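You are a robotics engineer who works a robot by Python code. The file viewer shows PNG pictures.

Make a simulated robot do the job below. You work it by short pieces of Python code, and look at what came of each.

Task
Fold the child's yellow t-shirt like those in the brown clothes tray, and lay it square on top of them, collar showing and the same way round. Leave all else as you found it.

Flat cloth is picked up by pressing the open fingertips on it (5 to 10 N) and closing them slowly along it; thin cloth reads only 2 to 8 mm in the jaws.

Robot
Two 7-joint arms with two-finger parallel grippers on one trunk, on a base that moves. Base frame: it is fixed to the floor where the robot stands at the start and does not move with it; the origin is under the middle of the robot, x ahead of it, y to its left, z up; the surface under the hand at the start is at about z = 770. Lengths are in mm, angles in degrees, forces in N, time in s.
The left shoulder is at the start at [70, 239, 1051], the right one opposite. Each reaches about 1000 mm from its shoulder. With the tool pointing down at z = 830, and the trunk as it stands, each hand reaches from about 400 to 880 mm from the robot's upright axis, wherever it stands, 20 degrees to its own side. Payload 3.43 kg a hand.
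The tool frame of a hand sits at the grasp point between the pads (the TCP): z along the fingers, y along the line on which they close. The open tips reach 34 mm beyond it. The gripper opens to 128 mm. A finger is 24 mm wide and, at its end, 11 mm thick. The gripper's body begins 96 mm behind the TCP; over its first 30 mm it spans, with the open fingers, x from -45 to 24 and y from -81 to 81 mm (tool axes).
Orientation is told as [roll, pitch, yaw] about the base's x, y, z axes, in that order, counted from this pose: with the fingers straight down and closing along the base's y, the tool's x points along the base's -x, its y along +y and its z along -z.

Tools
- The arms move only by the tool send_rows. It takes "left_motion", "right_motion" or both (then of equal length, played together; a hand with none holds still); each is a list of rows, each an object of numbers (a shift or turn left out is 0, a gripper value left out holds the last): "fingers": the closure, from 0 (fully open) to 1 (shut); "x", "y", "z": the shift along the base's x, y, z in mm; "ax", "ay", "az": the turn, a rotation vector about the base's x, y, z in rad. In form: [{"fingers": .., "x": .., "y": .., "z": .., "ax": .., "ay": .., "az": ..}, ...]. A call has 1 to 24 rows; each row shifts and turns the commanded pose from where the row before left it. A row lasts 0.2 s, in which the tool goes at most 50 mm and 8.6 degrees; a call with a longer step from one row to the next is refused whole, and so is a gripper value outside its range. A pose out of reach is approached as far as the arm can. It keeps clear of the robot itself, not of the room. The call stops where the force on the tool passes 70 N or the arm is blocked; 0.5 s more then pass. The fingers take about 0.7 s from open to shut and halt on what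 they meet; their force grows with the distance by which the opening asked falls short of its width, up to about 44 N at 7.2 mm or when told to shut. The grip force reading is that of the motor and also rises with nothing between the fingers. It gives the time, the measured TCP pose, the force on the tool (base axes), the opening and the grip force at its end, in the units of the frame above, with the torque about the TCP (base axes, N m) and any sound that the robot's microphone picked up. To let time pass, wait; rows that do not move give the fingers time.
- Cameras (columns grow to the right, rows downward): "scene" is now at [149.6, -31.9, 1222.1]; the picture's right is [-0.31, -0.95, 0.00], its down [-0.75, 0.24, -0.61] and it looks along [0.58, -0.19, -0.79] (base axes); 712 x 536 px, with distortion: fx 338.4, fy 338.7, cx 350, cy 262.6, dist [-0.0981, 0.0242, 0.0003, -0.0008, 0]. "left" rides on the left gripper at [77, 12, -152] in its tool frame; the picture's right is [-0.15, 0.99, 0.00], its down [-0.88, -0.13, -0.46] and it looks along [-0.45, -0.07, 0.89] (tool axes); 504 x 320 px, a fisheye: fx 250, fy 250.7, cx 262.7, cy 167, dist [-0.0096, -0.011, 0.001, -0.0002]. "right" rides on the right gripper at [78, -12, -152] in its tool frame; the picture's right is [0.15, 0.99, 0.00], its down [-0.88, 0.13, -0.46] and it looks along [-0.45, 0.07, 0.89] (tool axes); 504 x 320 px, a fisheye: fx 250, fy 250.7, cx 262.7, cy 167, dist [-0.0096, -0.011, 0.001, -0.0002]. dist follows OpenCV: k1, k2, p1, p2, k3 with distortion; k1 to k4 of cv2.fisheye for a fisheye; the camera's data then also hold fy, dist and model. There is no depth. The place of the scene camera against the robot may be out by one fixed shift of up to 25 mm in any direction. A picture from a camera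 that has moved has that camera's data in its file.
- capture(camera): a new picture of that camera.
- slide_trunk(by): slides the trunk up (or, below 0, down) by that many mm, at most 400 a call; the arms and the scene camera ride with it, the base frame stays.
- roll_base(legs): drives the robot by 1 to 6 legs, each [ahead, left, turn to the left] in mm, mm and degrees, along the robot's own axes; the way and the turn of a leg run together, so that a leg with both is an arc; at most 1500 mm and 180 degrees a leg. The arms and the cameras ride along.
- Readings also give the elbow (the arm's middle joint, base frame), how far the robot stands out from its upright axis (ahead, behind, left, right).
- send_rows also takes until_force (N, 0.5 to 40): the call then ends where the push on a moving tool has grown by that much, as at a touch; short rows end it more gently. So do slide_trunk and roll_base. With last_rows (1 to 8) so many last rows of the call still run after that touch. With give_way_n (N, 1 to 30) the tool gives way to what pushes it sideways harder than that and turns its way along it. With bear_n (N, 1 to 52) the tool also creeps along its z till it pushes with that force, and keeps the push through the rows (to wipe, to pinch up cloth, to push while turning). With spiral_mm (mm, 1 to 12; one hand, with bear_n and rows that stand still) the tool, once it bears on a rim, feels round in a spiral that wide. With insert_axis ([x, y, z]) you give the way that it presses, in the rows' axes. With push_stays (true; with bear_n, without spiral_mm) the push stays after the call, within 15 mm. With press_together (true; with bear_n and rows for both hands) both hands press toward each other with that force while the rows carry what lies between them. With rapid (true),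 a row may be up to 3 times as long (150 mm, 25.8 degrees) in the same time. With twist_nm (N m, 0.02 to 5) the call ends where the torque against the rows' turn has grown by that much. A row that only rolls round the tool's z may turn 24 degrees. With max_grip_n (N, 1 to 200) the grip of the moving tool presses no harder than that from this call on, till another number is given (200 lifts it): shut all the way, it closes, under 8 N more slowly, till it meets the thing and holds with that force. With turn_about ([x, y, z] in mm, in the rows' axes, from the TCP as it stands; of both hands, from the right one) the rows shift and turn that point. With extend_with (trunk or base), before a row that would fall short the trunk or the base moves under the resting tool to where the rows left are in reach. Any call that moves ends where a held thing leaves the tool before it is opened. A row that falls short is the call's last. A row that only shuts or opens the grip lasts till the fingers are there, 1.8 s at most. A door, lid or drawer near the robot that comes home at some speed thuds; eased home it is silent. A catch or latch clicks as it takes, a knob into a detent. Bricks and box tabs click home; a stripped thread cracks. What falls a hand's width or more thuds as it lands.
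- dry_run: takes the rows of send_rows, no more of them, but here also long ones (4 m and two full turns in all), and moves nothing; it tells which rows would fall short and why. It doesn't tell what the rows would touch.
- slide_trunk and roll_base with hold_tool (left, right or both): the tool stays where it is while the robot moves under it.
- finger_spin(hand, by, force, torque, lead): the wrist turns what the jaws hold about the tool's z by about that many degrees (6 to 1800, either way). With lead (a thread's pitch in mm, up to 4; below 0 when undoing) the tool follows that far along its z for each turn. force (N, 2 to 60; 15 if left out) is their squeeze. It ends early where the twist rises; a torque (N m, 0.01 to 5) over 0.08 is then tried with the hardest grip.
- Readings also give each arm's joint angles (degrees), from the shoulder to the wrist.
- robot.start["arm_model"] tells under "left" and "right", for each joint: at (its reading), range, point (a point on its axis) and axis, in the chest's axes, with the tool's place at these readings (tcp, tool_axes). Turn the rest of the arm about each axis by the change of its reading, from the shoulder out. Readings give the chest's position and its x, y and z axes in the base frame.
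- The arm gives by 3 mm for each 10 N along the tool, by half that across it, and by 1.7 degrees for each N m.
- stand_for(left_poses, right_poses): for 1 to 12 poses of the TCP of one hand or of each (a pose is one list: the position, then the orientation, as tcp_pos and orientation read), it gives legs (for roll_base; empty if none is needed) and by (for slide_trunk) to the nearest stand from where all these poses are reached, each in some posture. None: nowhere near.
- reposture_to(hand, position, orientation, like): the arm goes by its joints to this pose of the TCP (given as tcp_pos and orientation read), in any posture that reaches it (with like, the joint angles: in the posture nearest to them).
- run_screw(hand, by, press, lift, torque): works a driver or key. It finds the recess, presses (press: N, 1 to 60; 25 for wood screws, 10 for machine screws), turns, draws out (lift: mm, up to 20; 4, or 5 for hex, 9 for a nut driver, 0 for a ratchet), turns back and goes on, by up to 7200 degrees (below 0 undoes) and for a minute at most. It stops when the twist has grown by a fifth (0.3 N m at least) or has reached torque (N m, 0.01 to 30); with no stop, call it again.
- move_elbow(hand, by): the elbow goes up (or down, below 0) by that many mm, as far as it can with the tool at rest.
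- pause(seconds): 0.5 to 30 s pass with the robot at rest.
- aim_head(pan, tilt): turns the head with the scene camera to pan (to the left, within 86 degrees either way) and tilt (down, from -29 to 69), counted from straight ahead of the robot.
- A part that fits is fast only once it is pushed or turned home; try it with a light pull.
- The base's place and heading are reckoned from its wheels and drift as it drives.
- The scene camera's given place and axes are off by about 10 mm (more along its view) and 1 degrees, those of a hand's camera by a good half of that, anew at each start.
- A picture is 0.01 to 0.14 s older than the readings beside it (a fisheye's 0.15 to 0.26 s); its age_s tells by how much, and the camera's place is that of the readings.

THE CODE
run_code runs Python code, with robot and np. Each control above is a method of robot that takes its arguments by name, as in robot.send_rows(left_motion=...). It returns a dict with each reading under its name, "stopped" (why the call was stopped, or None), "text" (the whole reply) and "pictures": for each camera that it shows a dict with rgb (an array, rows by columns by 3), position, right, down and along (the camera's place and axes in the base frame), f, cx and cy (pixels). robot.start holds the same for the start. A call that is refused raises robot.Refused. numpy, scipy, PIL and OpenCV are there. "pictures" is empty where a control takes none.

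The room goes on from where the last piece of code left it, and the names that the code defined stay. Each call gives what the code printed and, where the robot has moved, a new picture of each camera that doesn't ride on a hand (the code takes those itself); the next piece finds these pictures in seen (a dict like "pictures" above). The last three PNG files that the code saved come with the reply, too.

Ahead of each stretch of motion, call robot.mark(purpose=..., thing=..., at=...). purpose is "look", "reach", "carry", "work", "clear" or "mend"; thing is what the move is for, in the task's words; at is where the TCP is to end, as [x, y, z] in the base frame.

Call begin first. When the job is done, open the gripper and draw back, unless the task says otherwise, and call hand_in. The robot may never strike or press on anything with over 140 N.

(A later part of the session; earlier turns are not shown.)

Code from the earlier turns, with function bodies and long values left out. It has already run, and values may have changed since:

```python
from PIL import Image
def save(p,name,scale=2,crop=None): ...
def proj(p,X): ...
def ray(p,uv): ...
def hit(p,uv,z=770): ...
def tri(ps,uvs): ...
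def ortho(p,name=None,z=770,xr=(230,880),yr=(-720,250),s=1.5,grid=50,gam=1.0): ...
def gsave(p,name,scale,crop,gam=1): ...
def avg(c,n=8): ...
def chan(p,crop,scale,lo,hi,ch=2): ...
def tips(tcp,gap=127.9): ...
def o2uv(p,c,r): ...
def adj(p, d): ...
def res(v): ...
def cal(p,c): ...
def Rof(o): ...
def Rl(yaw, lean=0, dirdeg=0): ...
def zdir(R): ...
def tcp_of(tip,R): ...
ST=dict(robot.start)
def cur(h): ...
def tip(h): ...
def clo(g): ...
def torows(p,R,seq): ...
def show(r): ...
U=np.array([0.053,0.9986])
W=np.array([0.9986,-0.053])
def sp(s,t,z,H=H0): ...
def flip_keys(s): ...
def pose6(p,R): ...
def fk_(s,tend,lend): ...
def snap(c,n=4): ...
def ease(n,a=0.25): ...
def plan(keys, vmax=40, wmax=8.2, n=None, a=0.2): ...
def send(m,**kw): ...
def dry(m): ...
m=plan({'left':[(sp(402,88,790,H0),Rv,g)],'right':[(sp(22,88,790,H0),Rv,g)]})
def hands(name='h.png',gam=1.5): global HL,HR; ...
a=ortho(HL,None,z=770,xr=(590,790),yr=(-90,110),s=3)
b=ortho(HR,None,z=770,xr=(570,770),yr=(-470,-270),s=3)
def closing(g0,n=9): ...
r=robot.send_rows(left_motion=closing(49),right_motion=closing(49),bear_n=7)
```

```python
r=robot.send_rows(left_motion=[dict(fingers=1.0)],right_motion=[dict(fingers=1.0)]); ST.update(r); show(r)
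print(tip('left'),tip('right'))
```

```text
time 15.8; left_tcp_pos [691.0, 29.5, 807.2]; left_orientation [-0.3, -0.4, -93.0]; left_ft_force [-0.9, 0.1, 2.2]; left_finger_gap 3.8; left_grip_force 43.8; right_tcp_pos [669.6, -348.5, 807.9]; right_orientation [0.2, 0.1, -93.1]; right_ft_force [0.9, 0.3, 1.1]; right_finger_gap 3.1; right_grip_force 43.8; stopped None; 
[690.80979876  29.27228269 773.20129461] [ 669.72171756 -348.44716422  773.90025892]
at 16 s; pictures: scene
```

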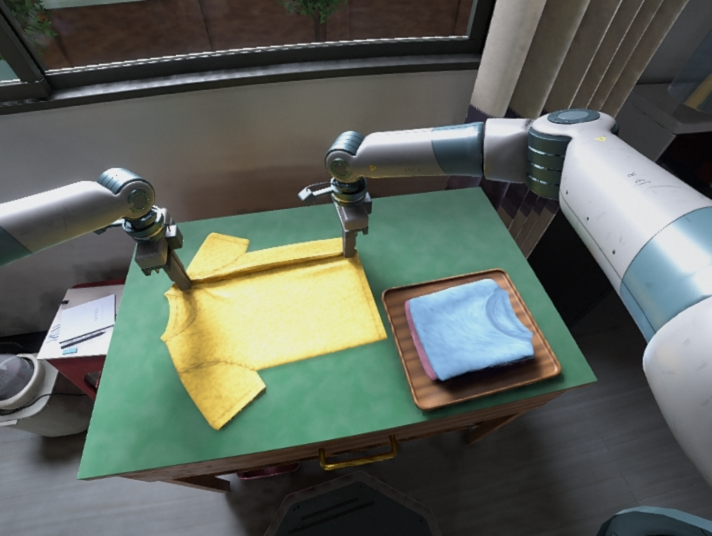

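```python
TL0,TR0=tip('left'),tip('right')
def both(dw,du,h,lean,f=None,spread=1.0):
    R=Rl(-93,lean,-3); d=np.r_[dw*W+du*U,0]; e=np.r_[U,0]*spread
    l=TL0+d+e; r=TR0+d-e; l[2]=r[2]=770+h
    return (l,R,f),(r,R,f)
def mk(lst):
    return {'left':[a for a,b in lst],'right':[b for a,b in lst]}
up=[both(0,3,50,0),both(25,22,200,9),both(105,40,358,20)]
down=[both(35,40,305,20),both(-100,40,165,24),both(-232,40,12,32)]
dry(plan(mk(up+down),vmax=32))
m=plan(mk(up),vmax=32); t=dry(m)
if 'every row' in t:
    robot.mark(purpose="work",thing="yellow t-shirt: turn it over with one side folded",at=[440,82,811])
    r=send(m); hands()
```

```text
36 rows: every row is in reach
13 rows: every row is in reach
time 19.3; left_tcp_pos [786.5, 65.5, 1159.4]; left_orientation [20.3, 0.0, -93.0]; left_ft_force [-0.8, -0.4, 0.2]; left_finger_gap 3.6; left_grip_force 43.9; right_tcp_pos [765.1, -314.1, 1159.3]; right_orientation [20.2, -0.1, -93.1]; right_ft_force [0.0, 0.6, -0.5]; right_finger_gap 3.1; right_grip_force 44.5; stopped None;
at 21 s; pictures: scene, h.png
```

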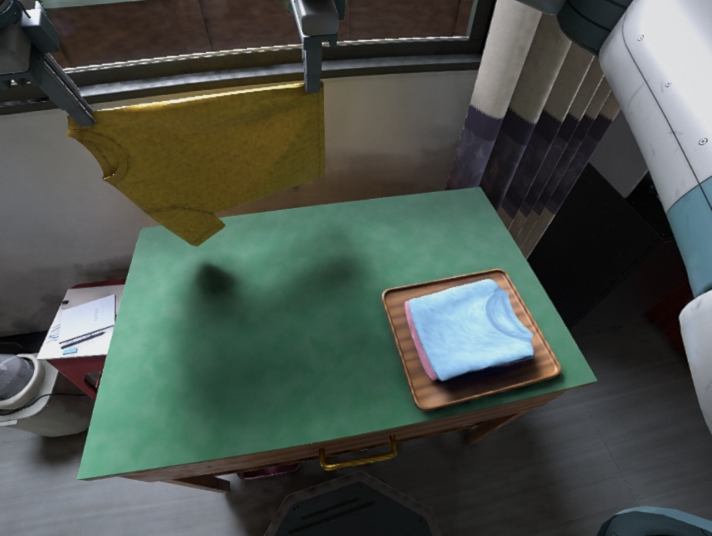

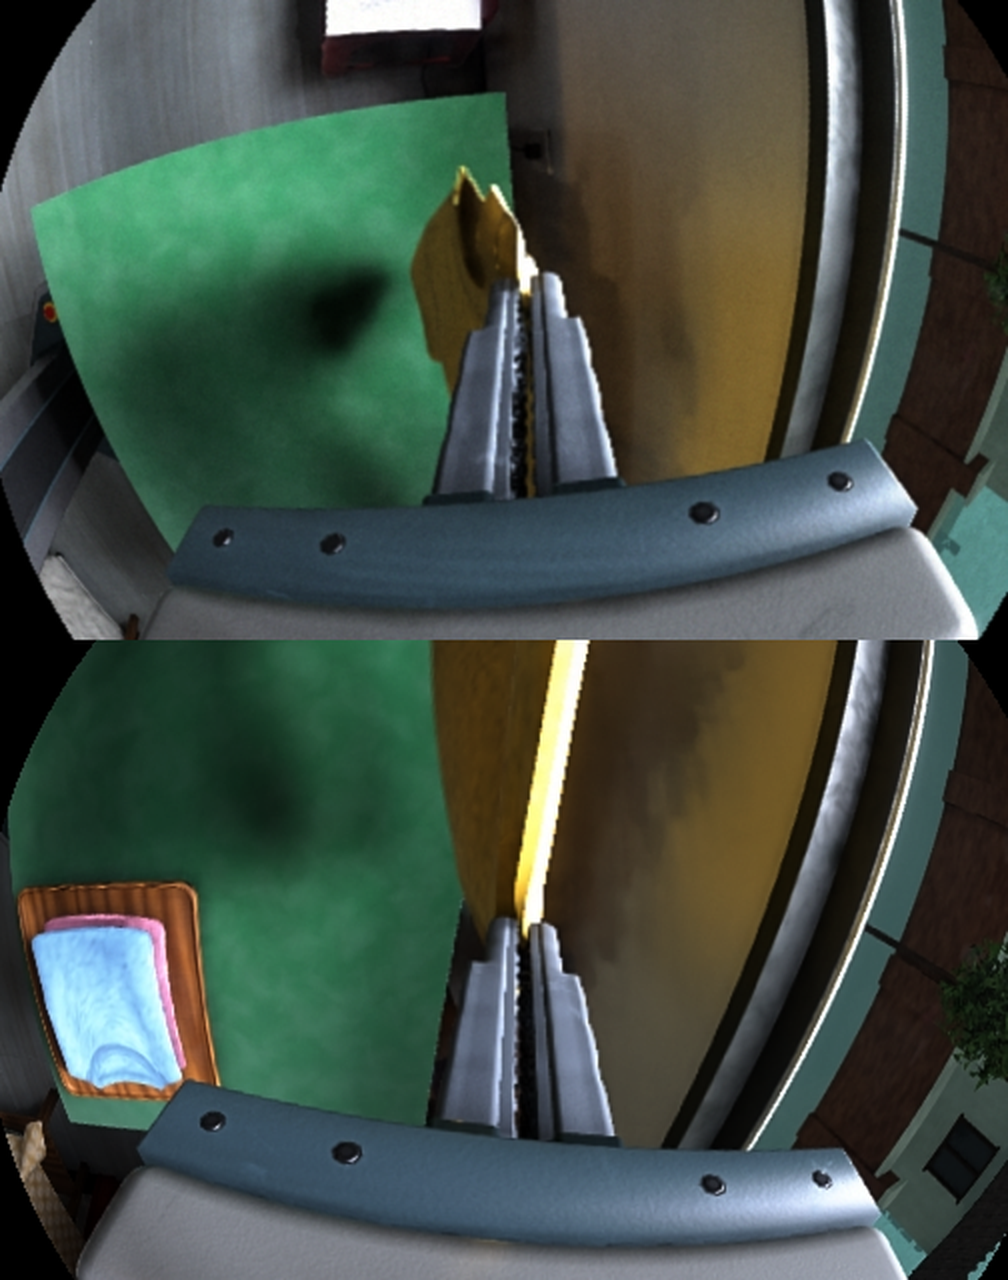

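```python
m=plan(mk([both(40,40,310,20),both(-40,40,232,22)]),vmax=28)
r=send(m); hands()
```

```text
time 23.4; left_tcp_pos [640.4, 73.3, 1033.2]; left_orientation [22.0, -0.2, -92.9]; left_ft_force [-0.5, 0.0, 0.4]; left_finger_gap 3.6; left_grip_force 43.7; right_tcp_pos [619.4, -306.2, 1033.0]; right_orientation [21.8, -0.1, -93.1]; right_ft_force [1.0, 1.3, -0.5]; right_finger_gap 3.1; right_grip_force 44.1; stopped None;
at 24 s; pictures: scene, h.png
```

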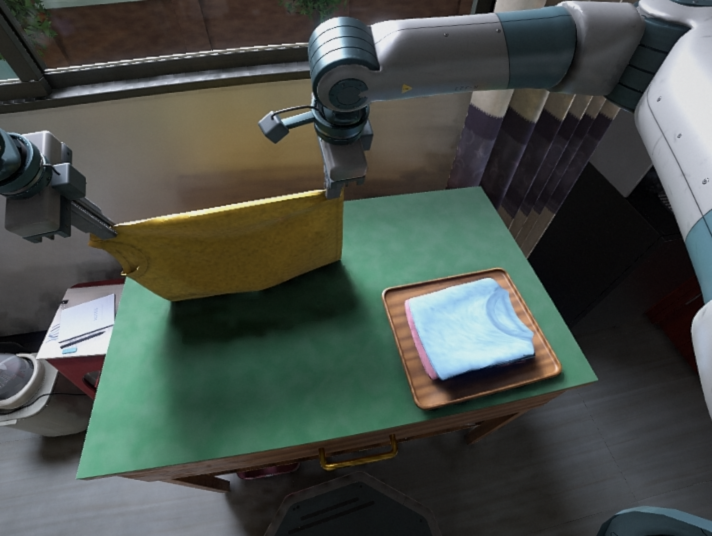

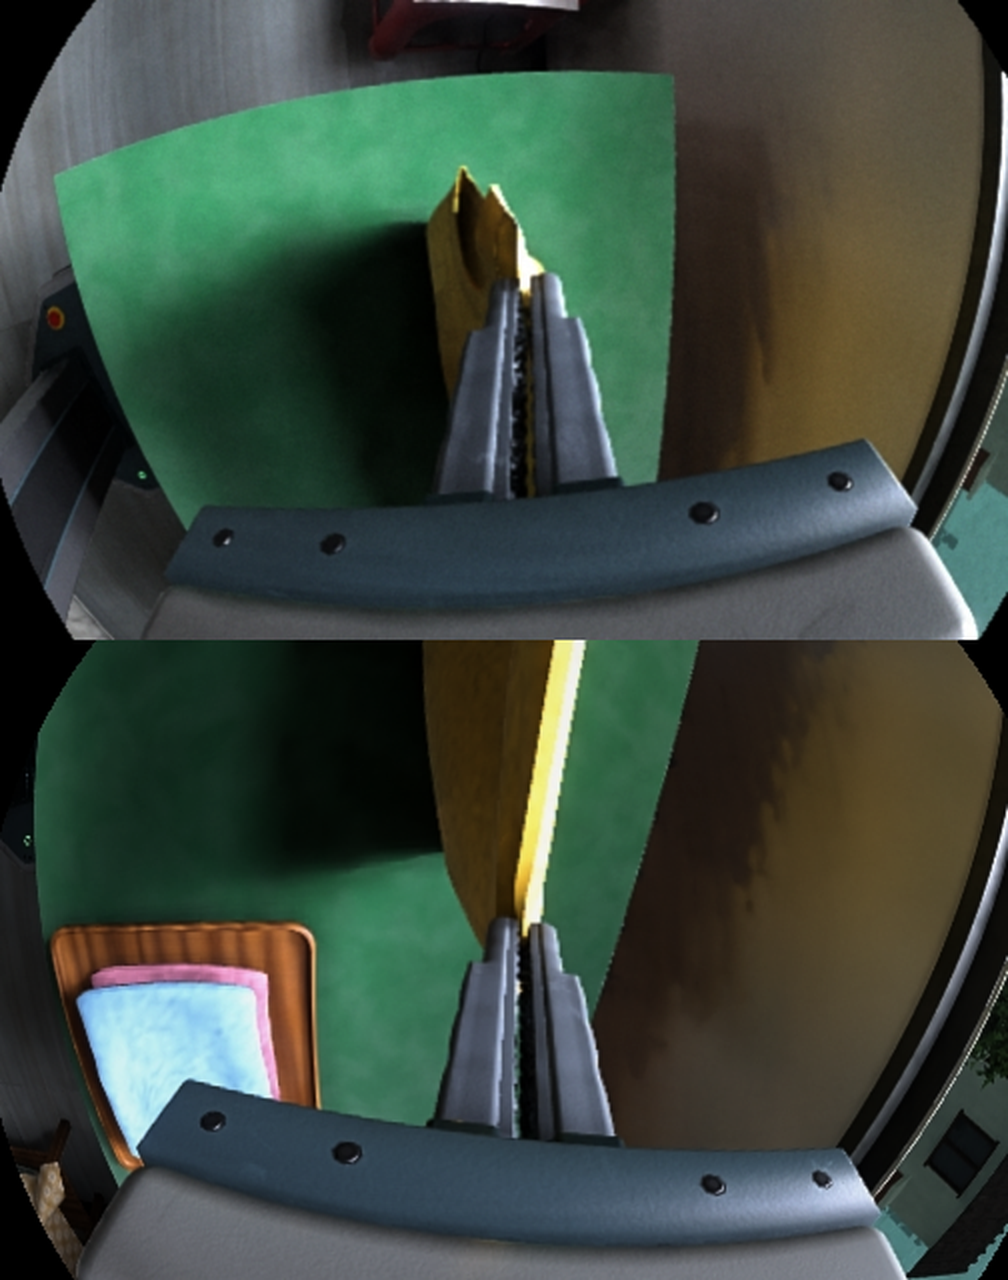

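```python
lst=[both(-115,40,165,24),both(-215,40,60,27),both(-256,40,12,29)]
m=plan(mk(lst),vmax=28); t=dry(m)
if 'every row' in t:
    r=send(m); hands(); print(r['left_joint angles'],r['right_joint angles'])
    S1=snap('scene'); ortho(S1,'a.png',z=773)
```

```text
12 rows: every row is in reach
time 27.9; left_tcp_pos [420.2, 84.4, 811.9]; left_orientation [28.9, 0.0, -93.0]; left_ft_force [-0.8, -0.5, 0.8]; left_finger_gap 3.6; left_grip_force 44.3; right_tcp_pos [399.3, -295.0, 812.4]; right_orientation [28.9, 0.3, -93.0]; right_ft_force [0.8, 1.5, 1.0]; right_finger_gap 3.1; right_grip_force 43.9; stopped None; 
[62.7, 53.1, -111.3, 141.2, 15.8, -81.4, 8.5] [64.9, 33.8, -116.0, 141.2, -160.3, 97.3, 27.6]
at 28 s; pictures: scene, h.png, a.png
```

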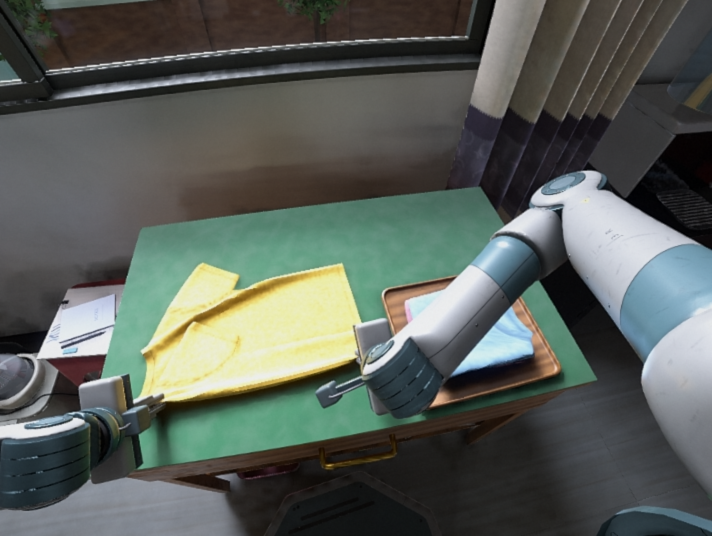

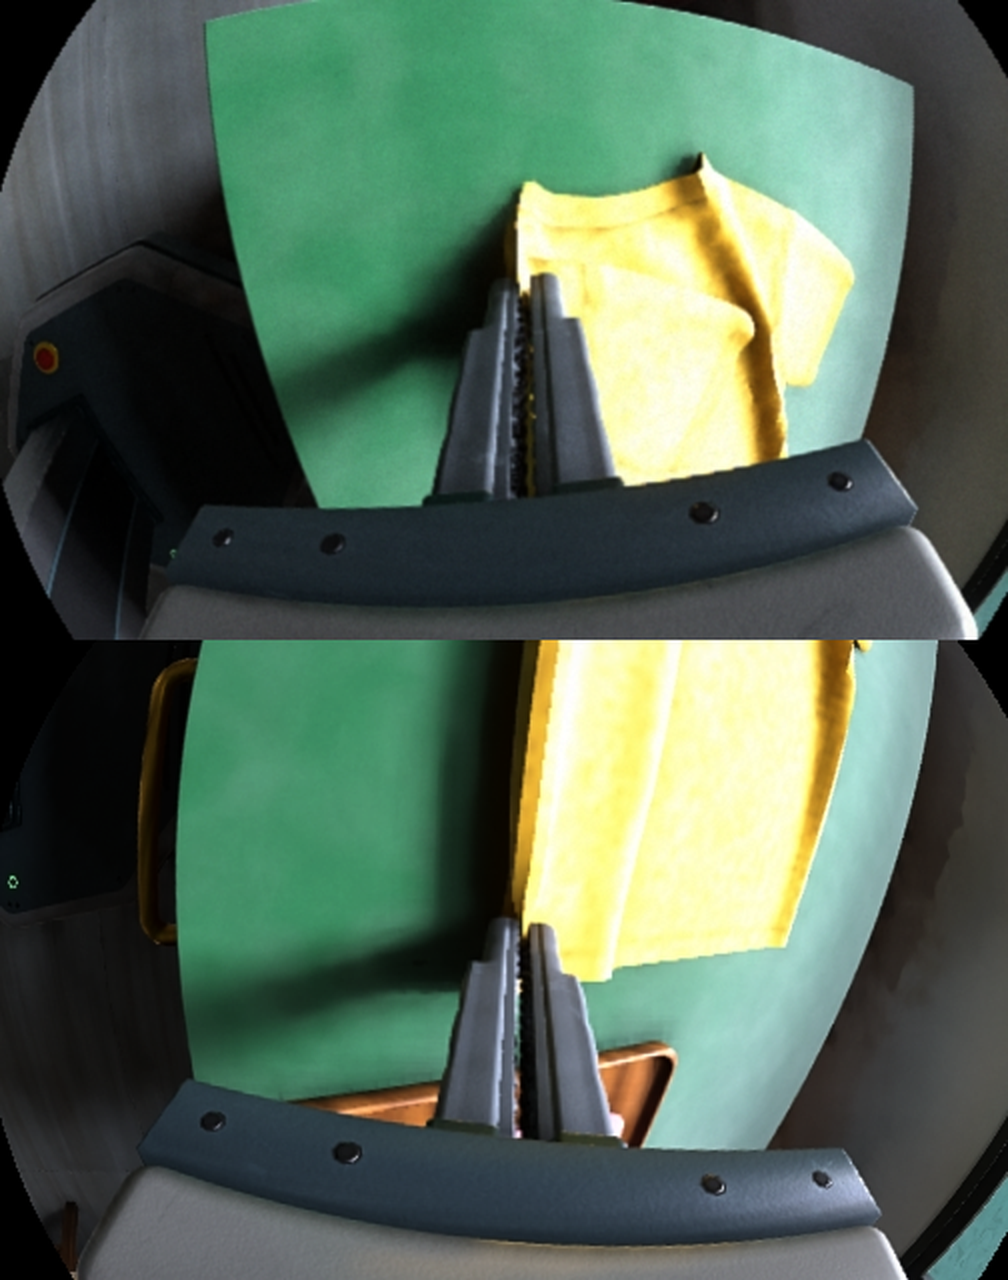

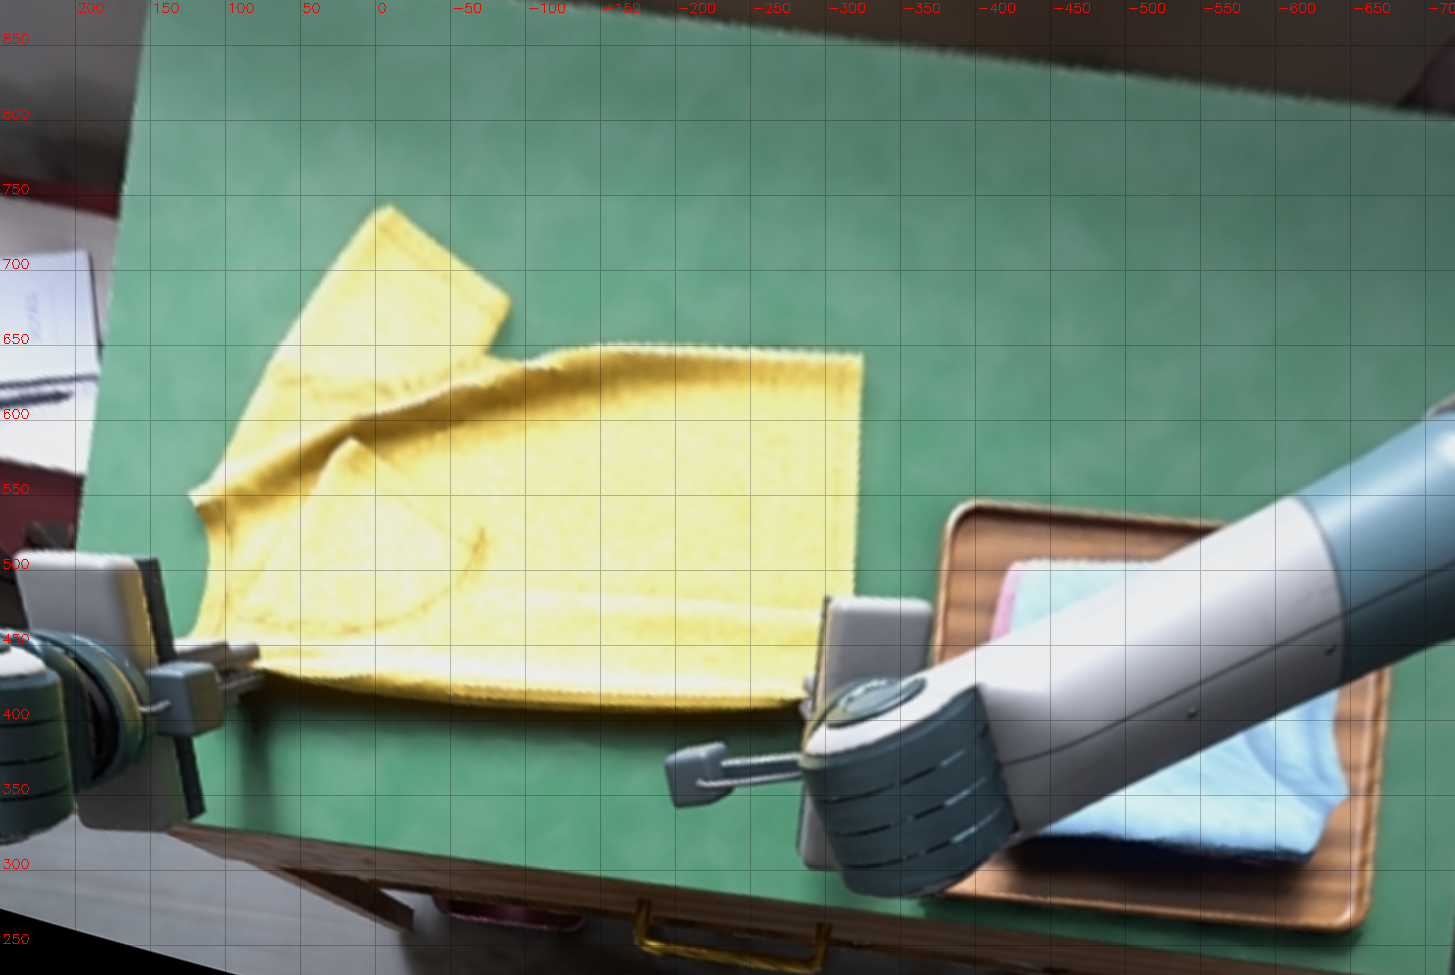

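```python
S1=snap('scene',8); HL=snap('left',6); HR=snap('right',6)
gsave(S1,'a.png',6,(125,245,385,420),1.6)
gsave(HL,'b.png',7,(245,60,440,240),2.5)
gsave(HR,'c.png',6,(235,0,450,190),2.5)
```

```text
at 28 s; pictures: a.png, b.png, c.png
```

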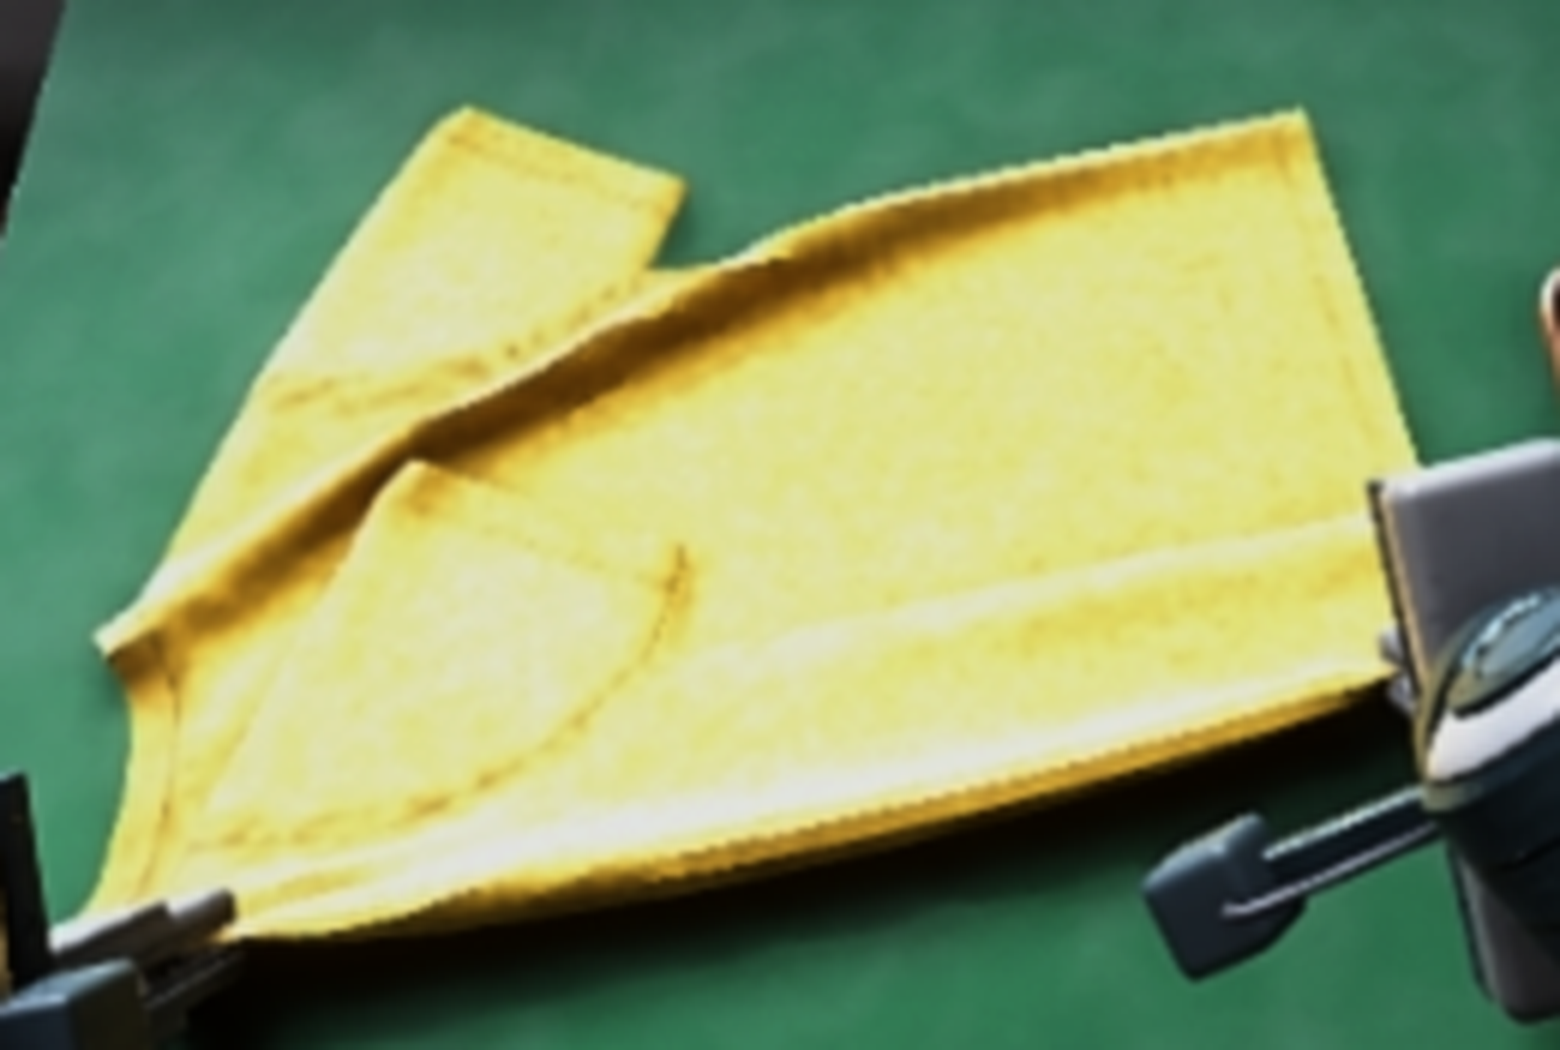

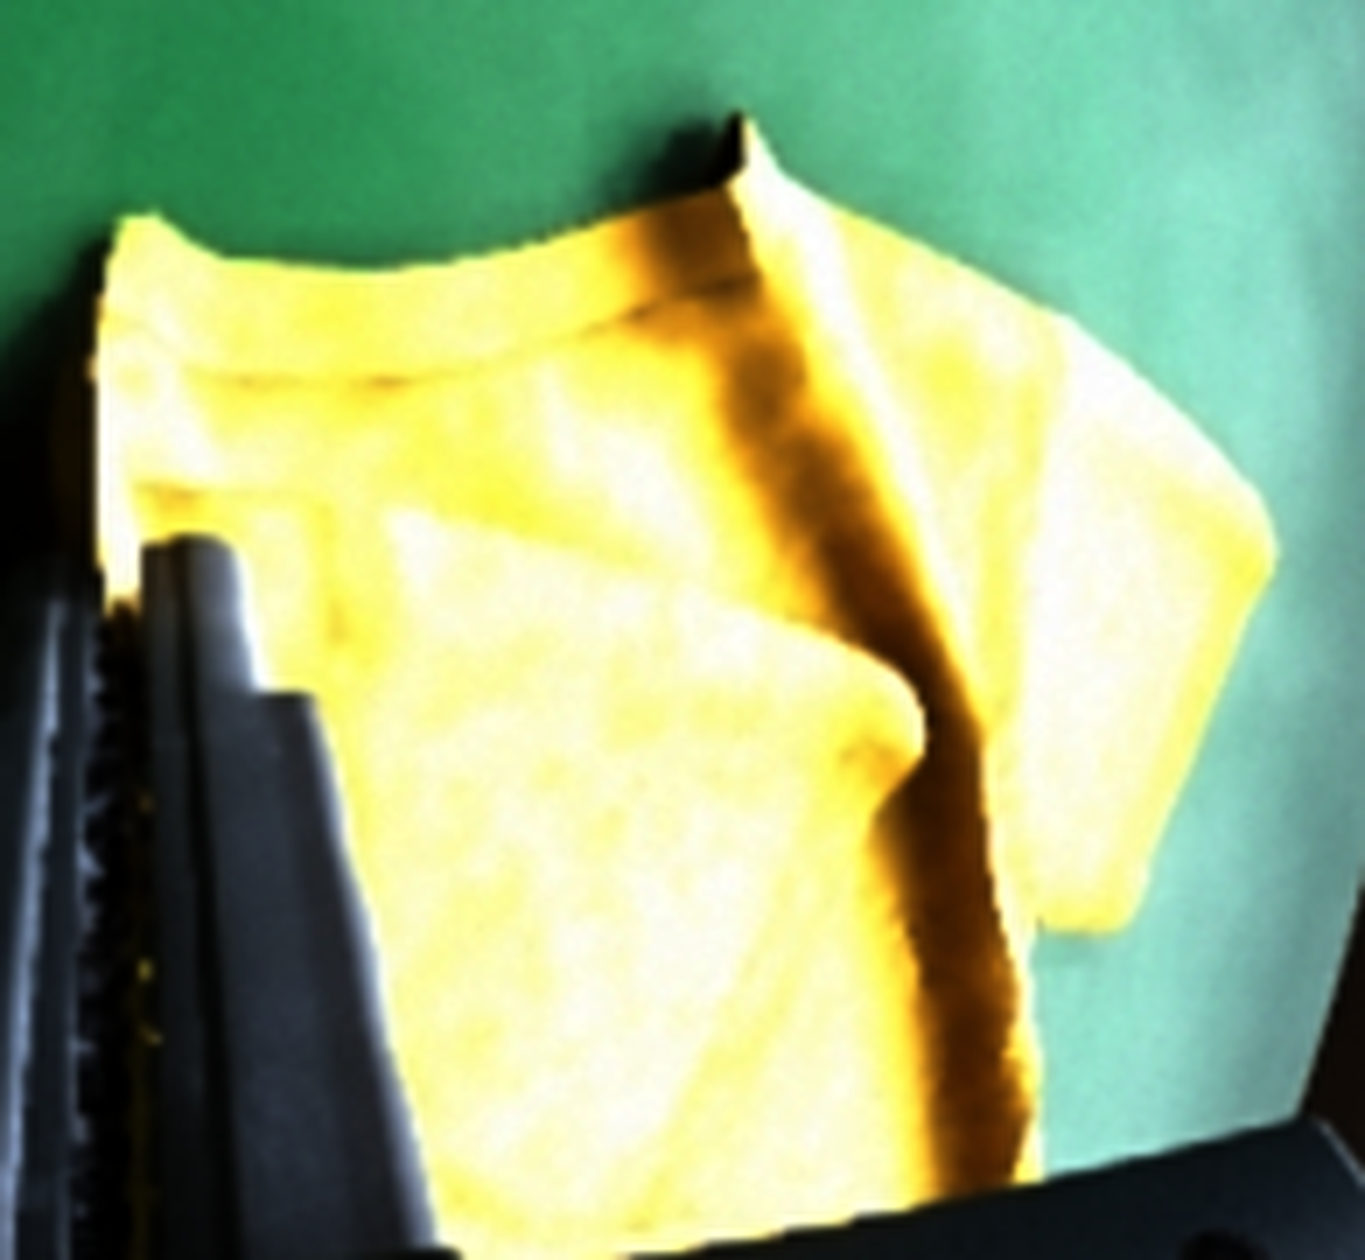

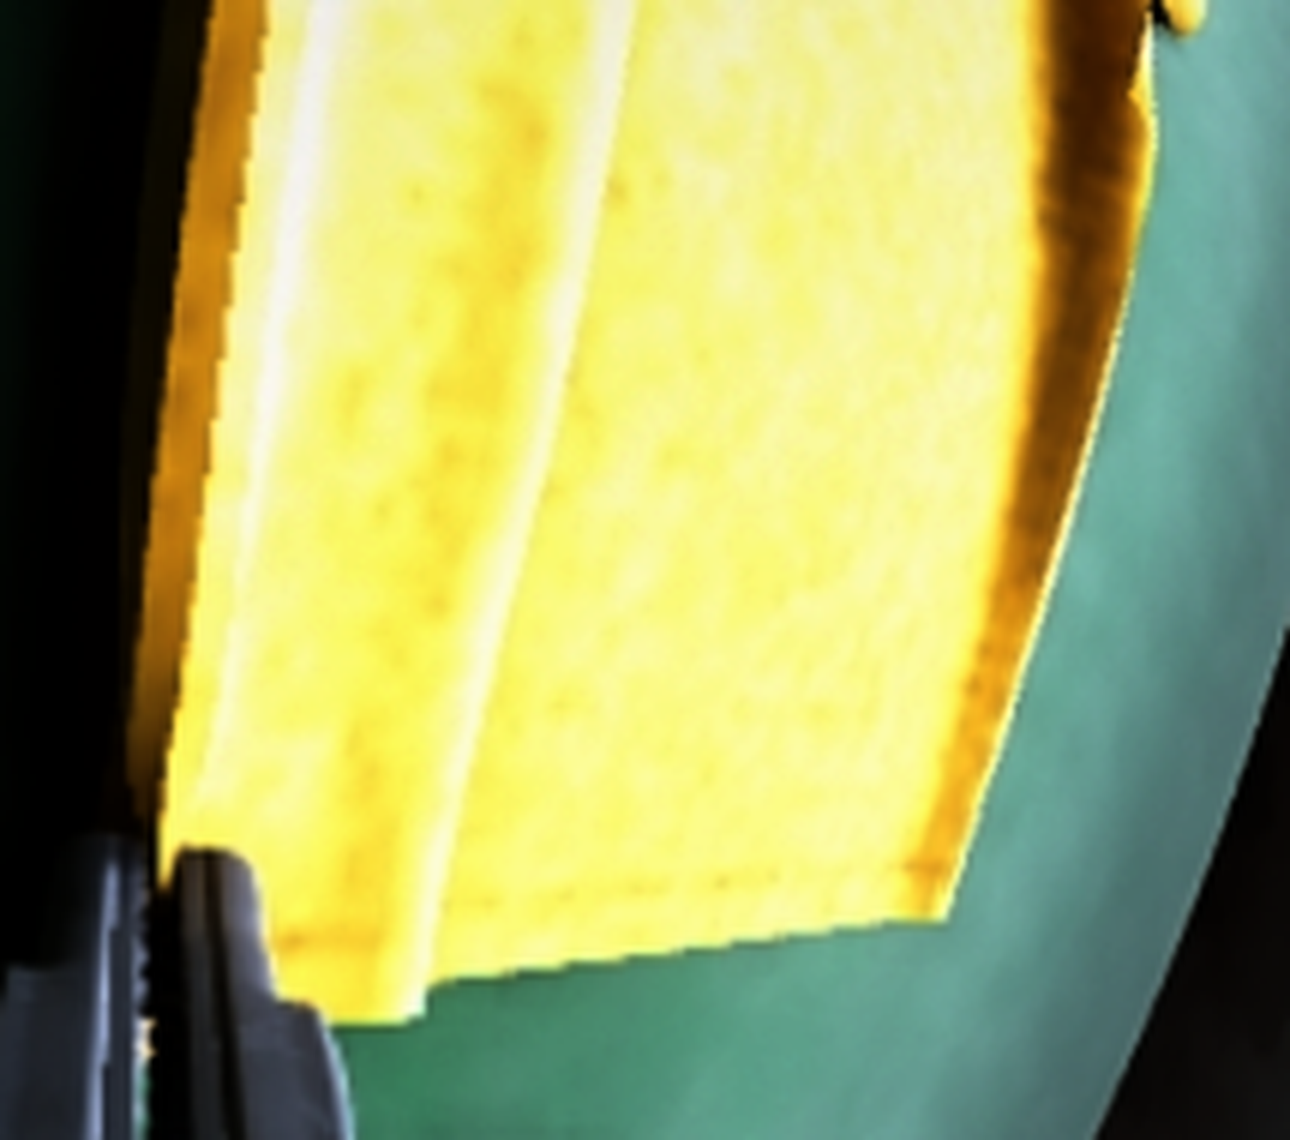

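```python
g=clo(24)
lst=[both(-257,40,15,29,g),both(-266,40,45,22,clo(30)),both(-250,40,75,14,clo(36))]
m0={k:[dict(fingers=clo(12),z=1),dict(fingers=clo(22),z=2)] for k in ('left_motion','right_motion')}
t=dry(plan(mk(lst),vmax=22))
if 'every row' in t:
    robot.mark(purpose="clear",thing="yellow t-shirt",at=[436,84,878])
    m=plan(mk([(a[:2]+(None,),b[:2]+(None,)) for a,b in lst[1:]]),vmax=22)
    for k in m:
        m[k][0]['z']-=3
        m[k]=m0[k]+m[k]
    r=send(m); hands()
    S1=snap('scene'); ortho(S1,'a.png',z=773)
```

```text
4 rows: every row is in reach
time 30.3; left_tcp_pos [435.8, 84.4, 878.3]; left_orientation [13.9, 0.0, -93.1]; left_ft_force [-0.6, -0.4, 0.2]; left_finger_gap 22.1; left_grip_force 0.1; right_tcp_pos [414.4, -296.0, 877.6]; right_orientation [14.3, 0.0, -93.0]; right_ft_force [0.2, 0.2, -0.3]; right_finger_gap 22.1; right_grip_force 0.0; stopped None;
at 30 s; pictures: scene, h.png, a.png
```

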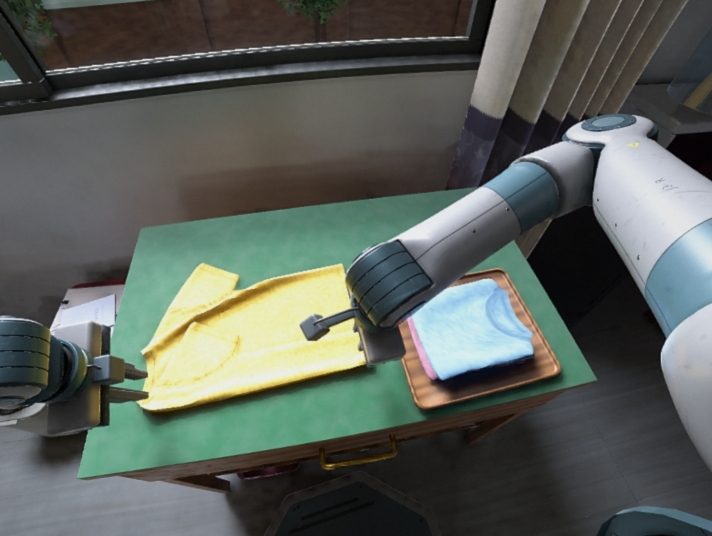

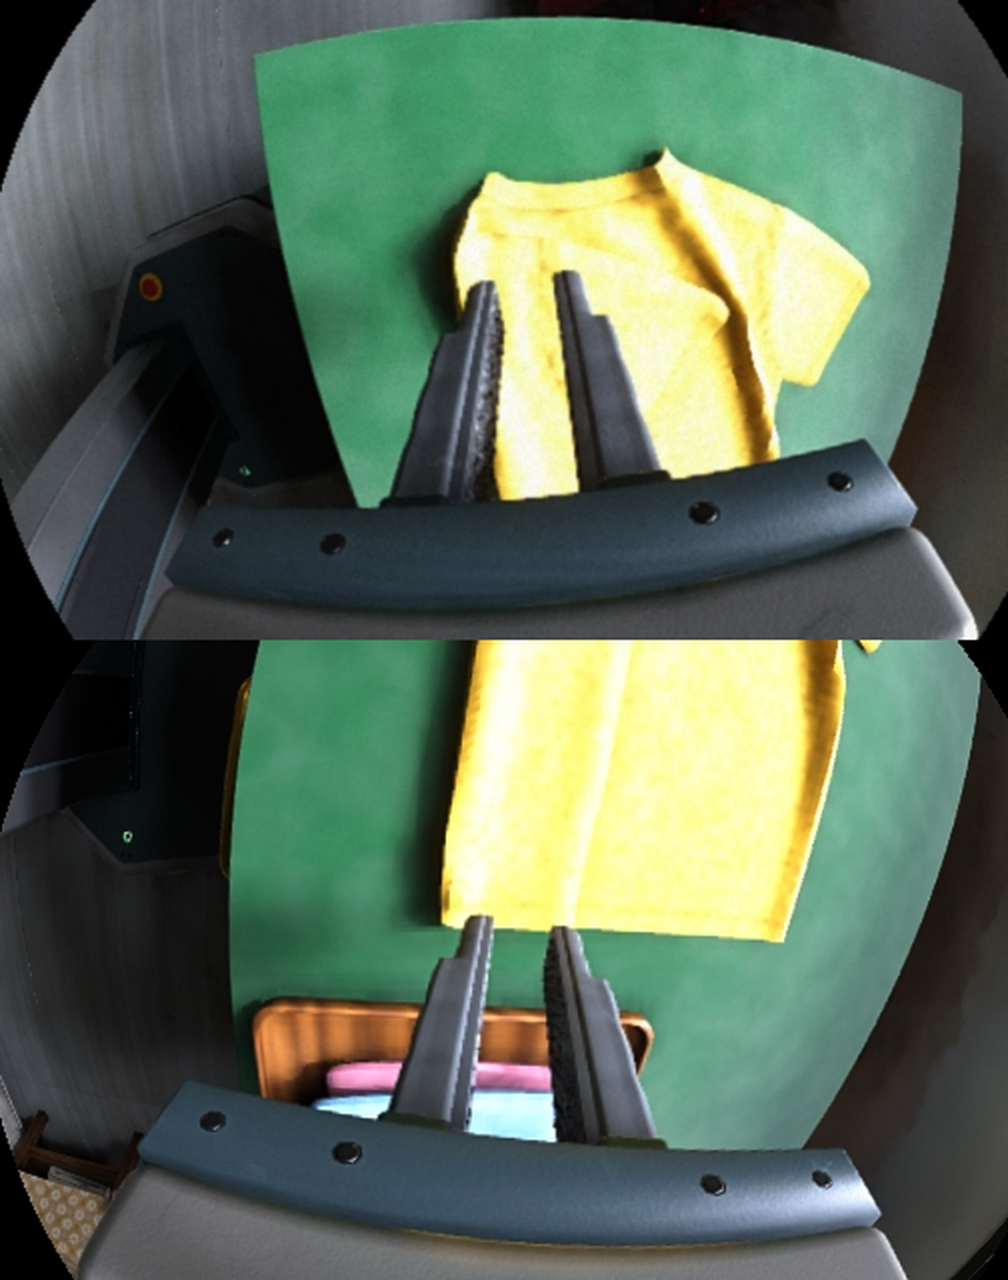

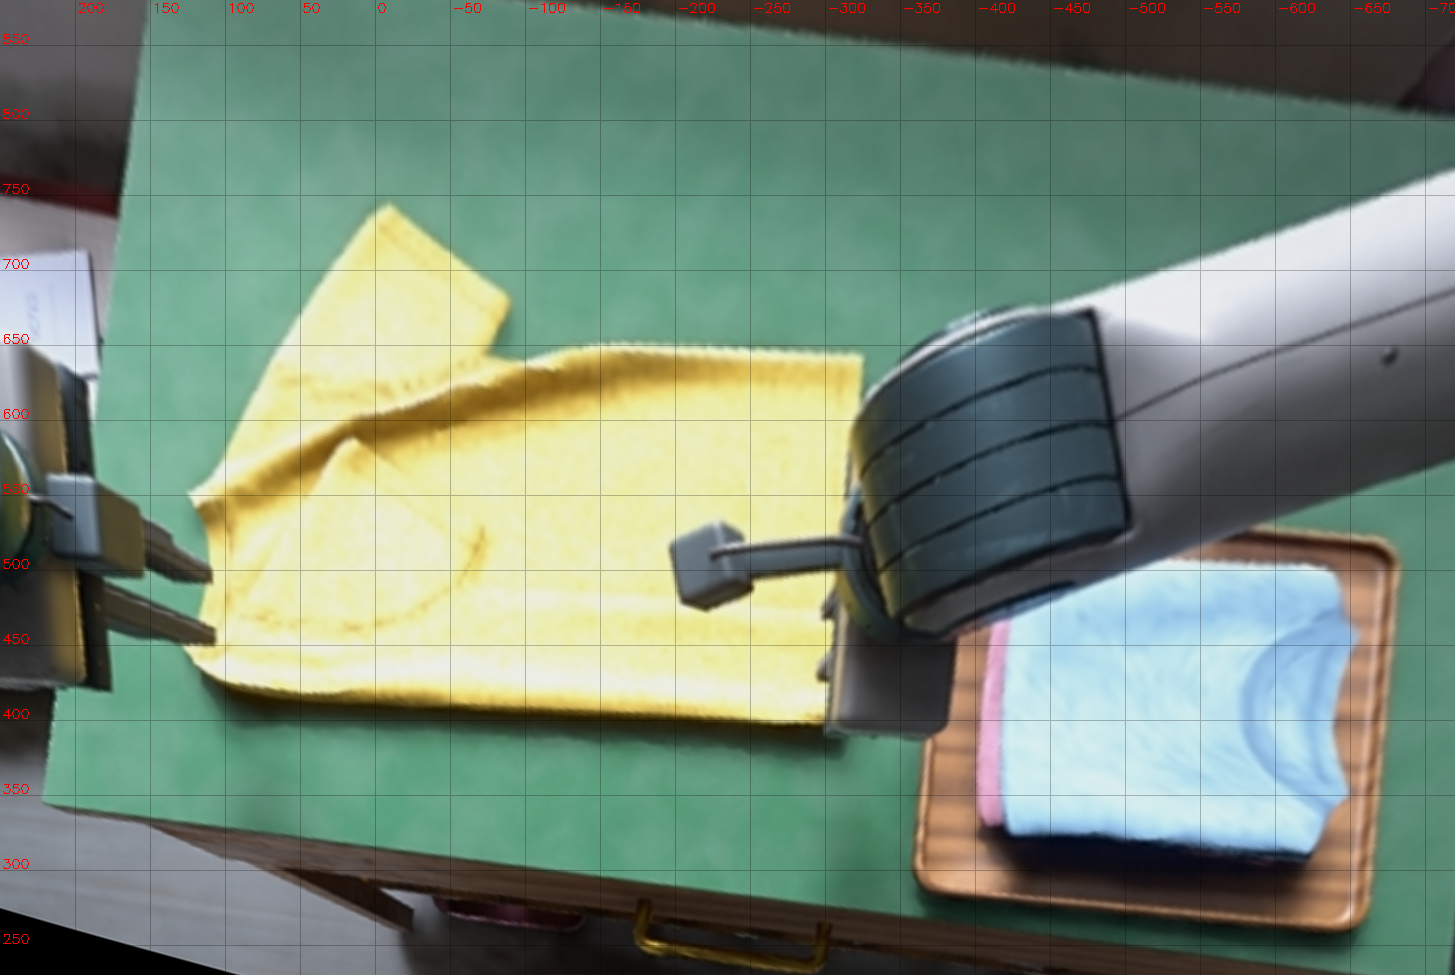

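```python
HL=snap('left',5); HR=snap('right',5); S1=snap('scene',6)
kw=dict(z=774,xr=(370,780),yr=(-350,160),s=2.6,gam=1.8)
ortho(HL,'a.png',**kw); ortho(HR,'b.png',**kw); ortho(S1,'c.png',**kw)
```

```text
at 30 s; pictures: a.png, b.png, c.png
```

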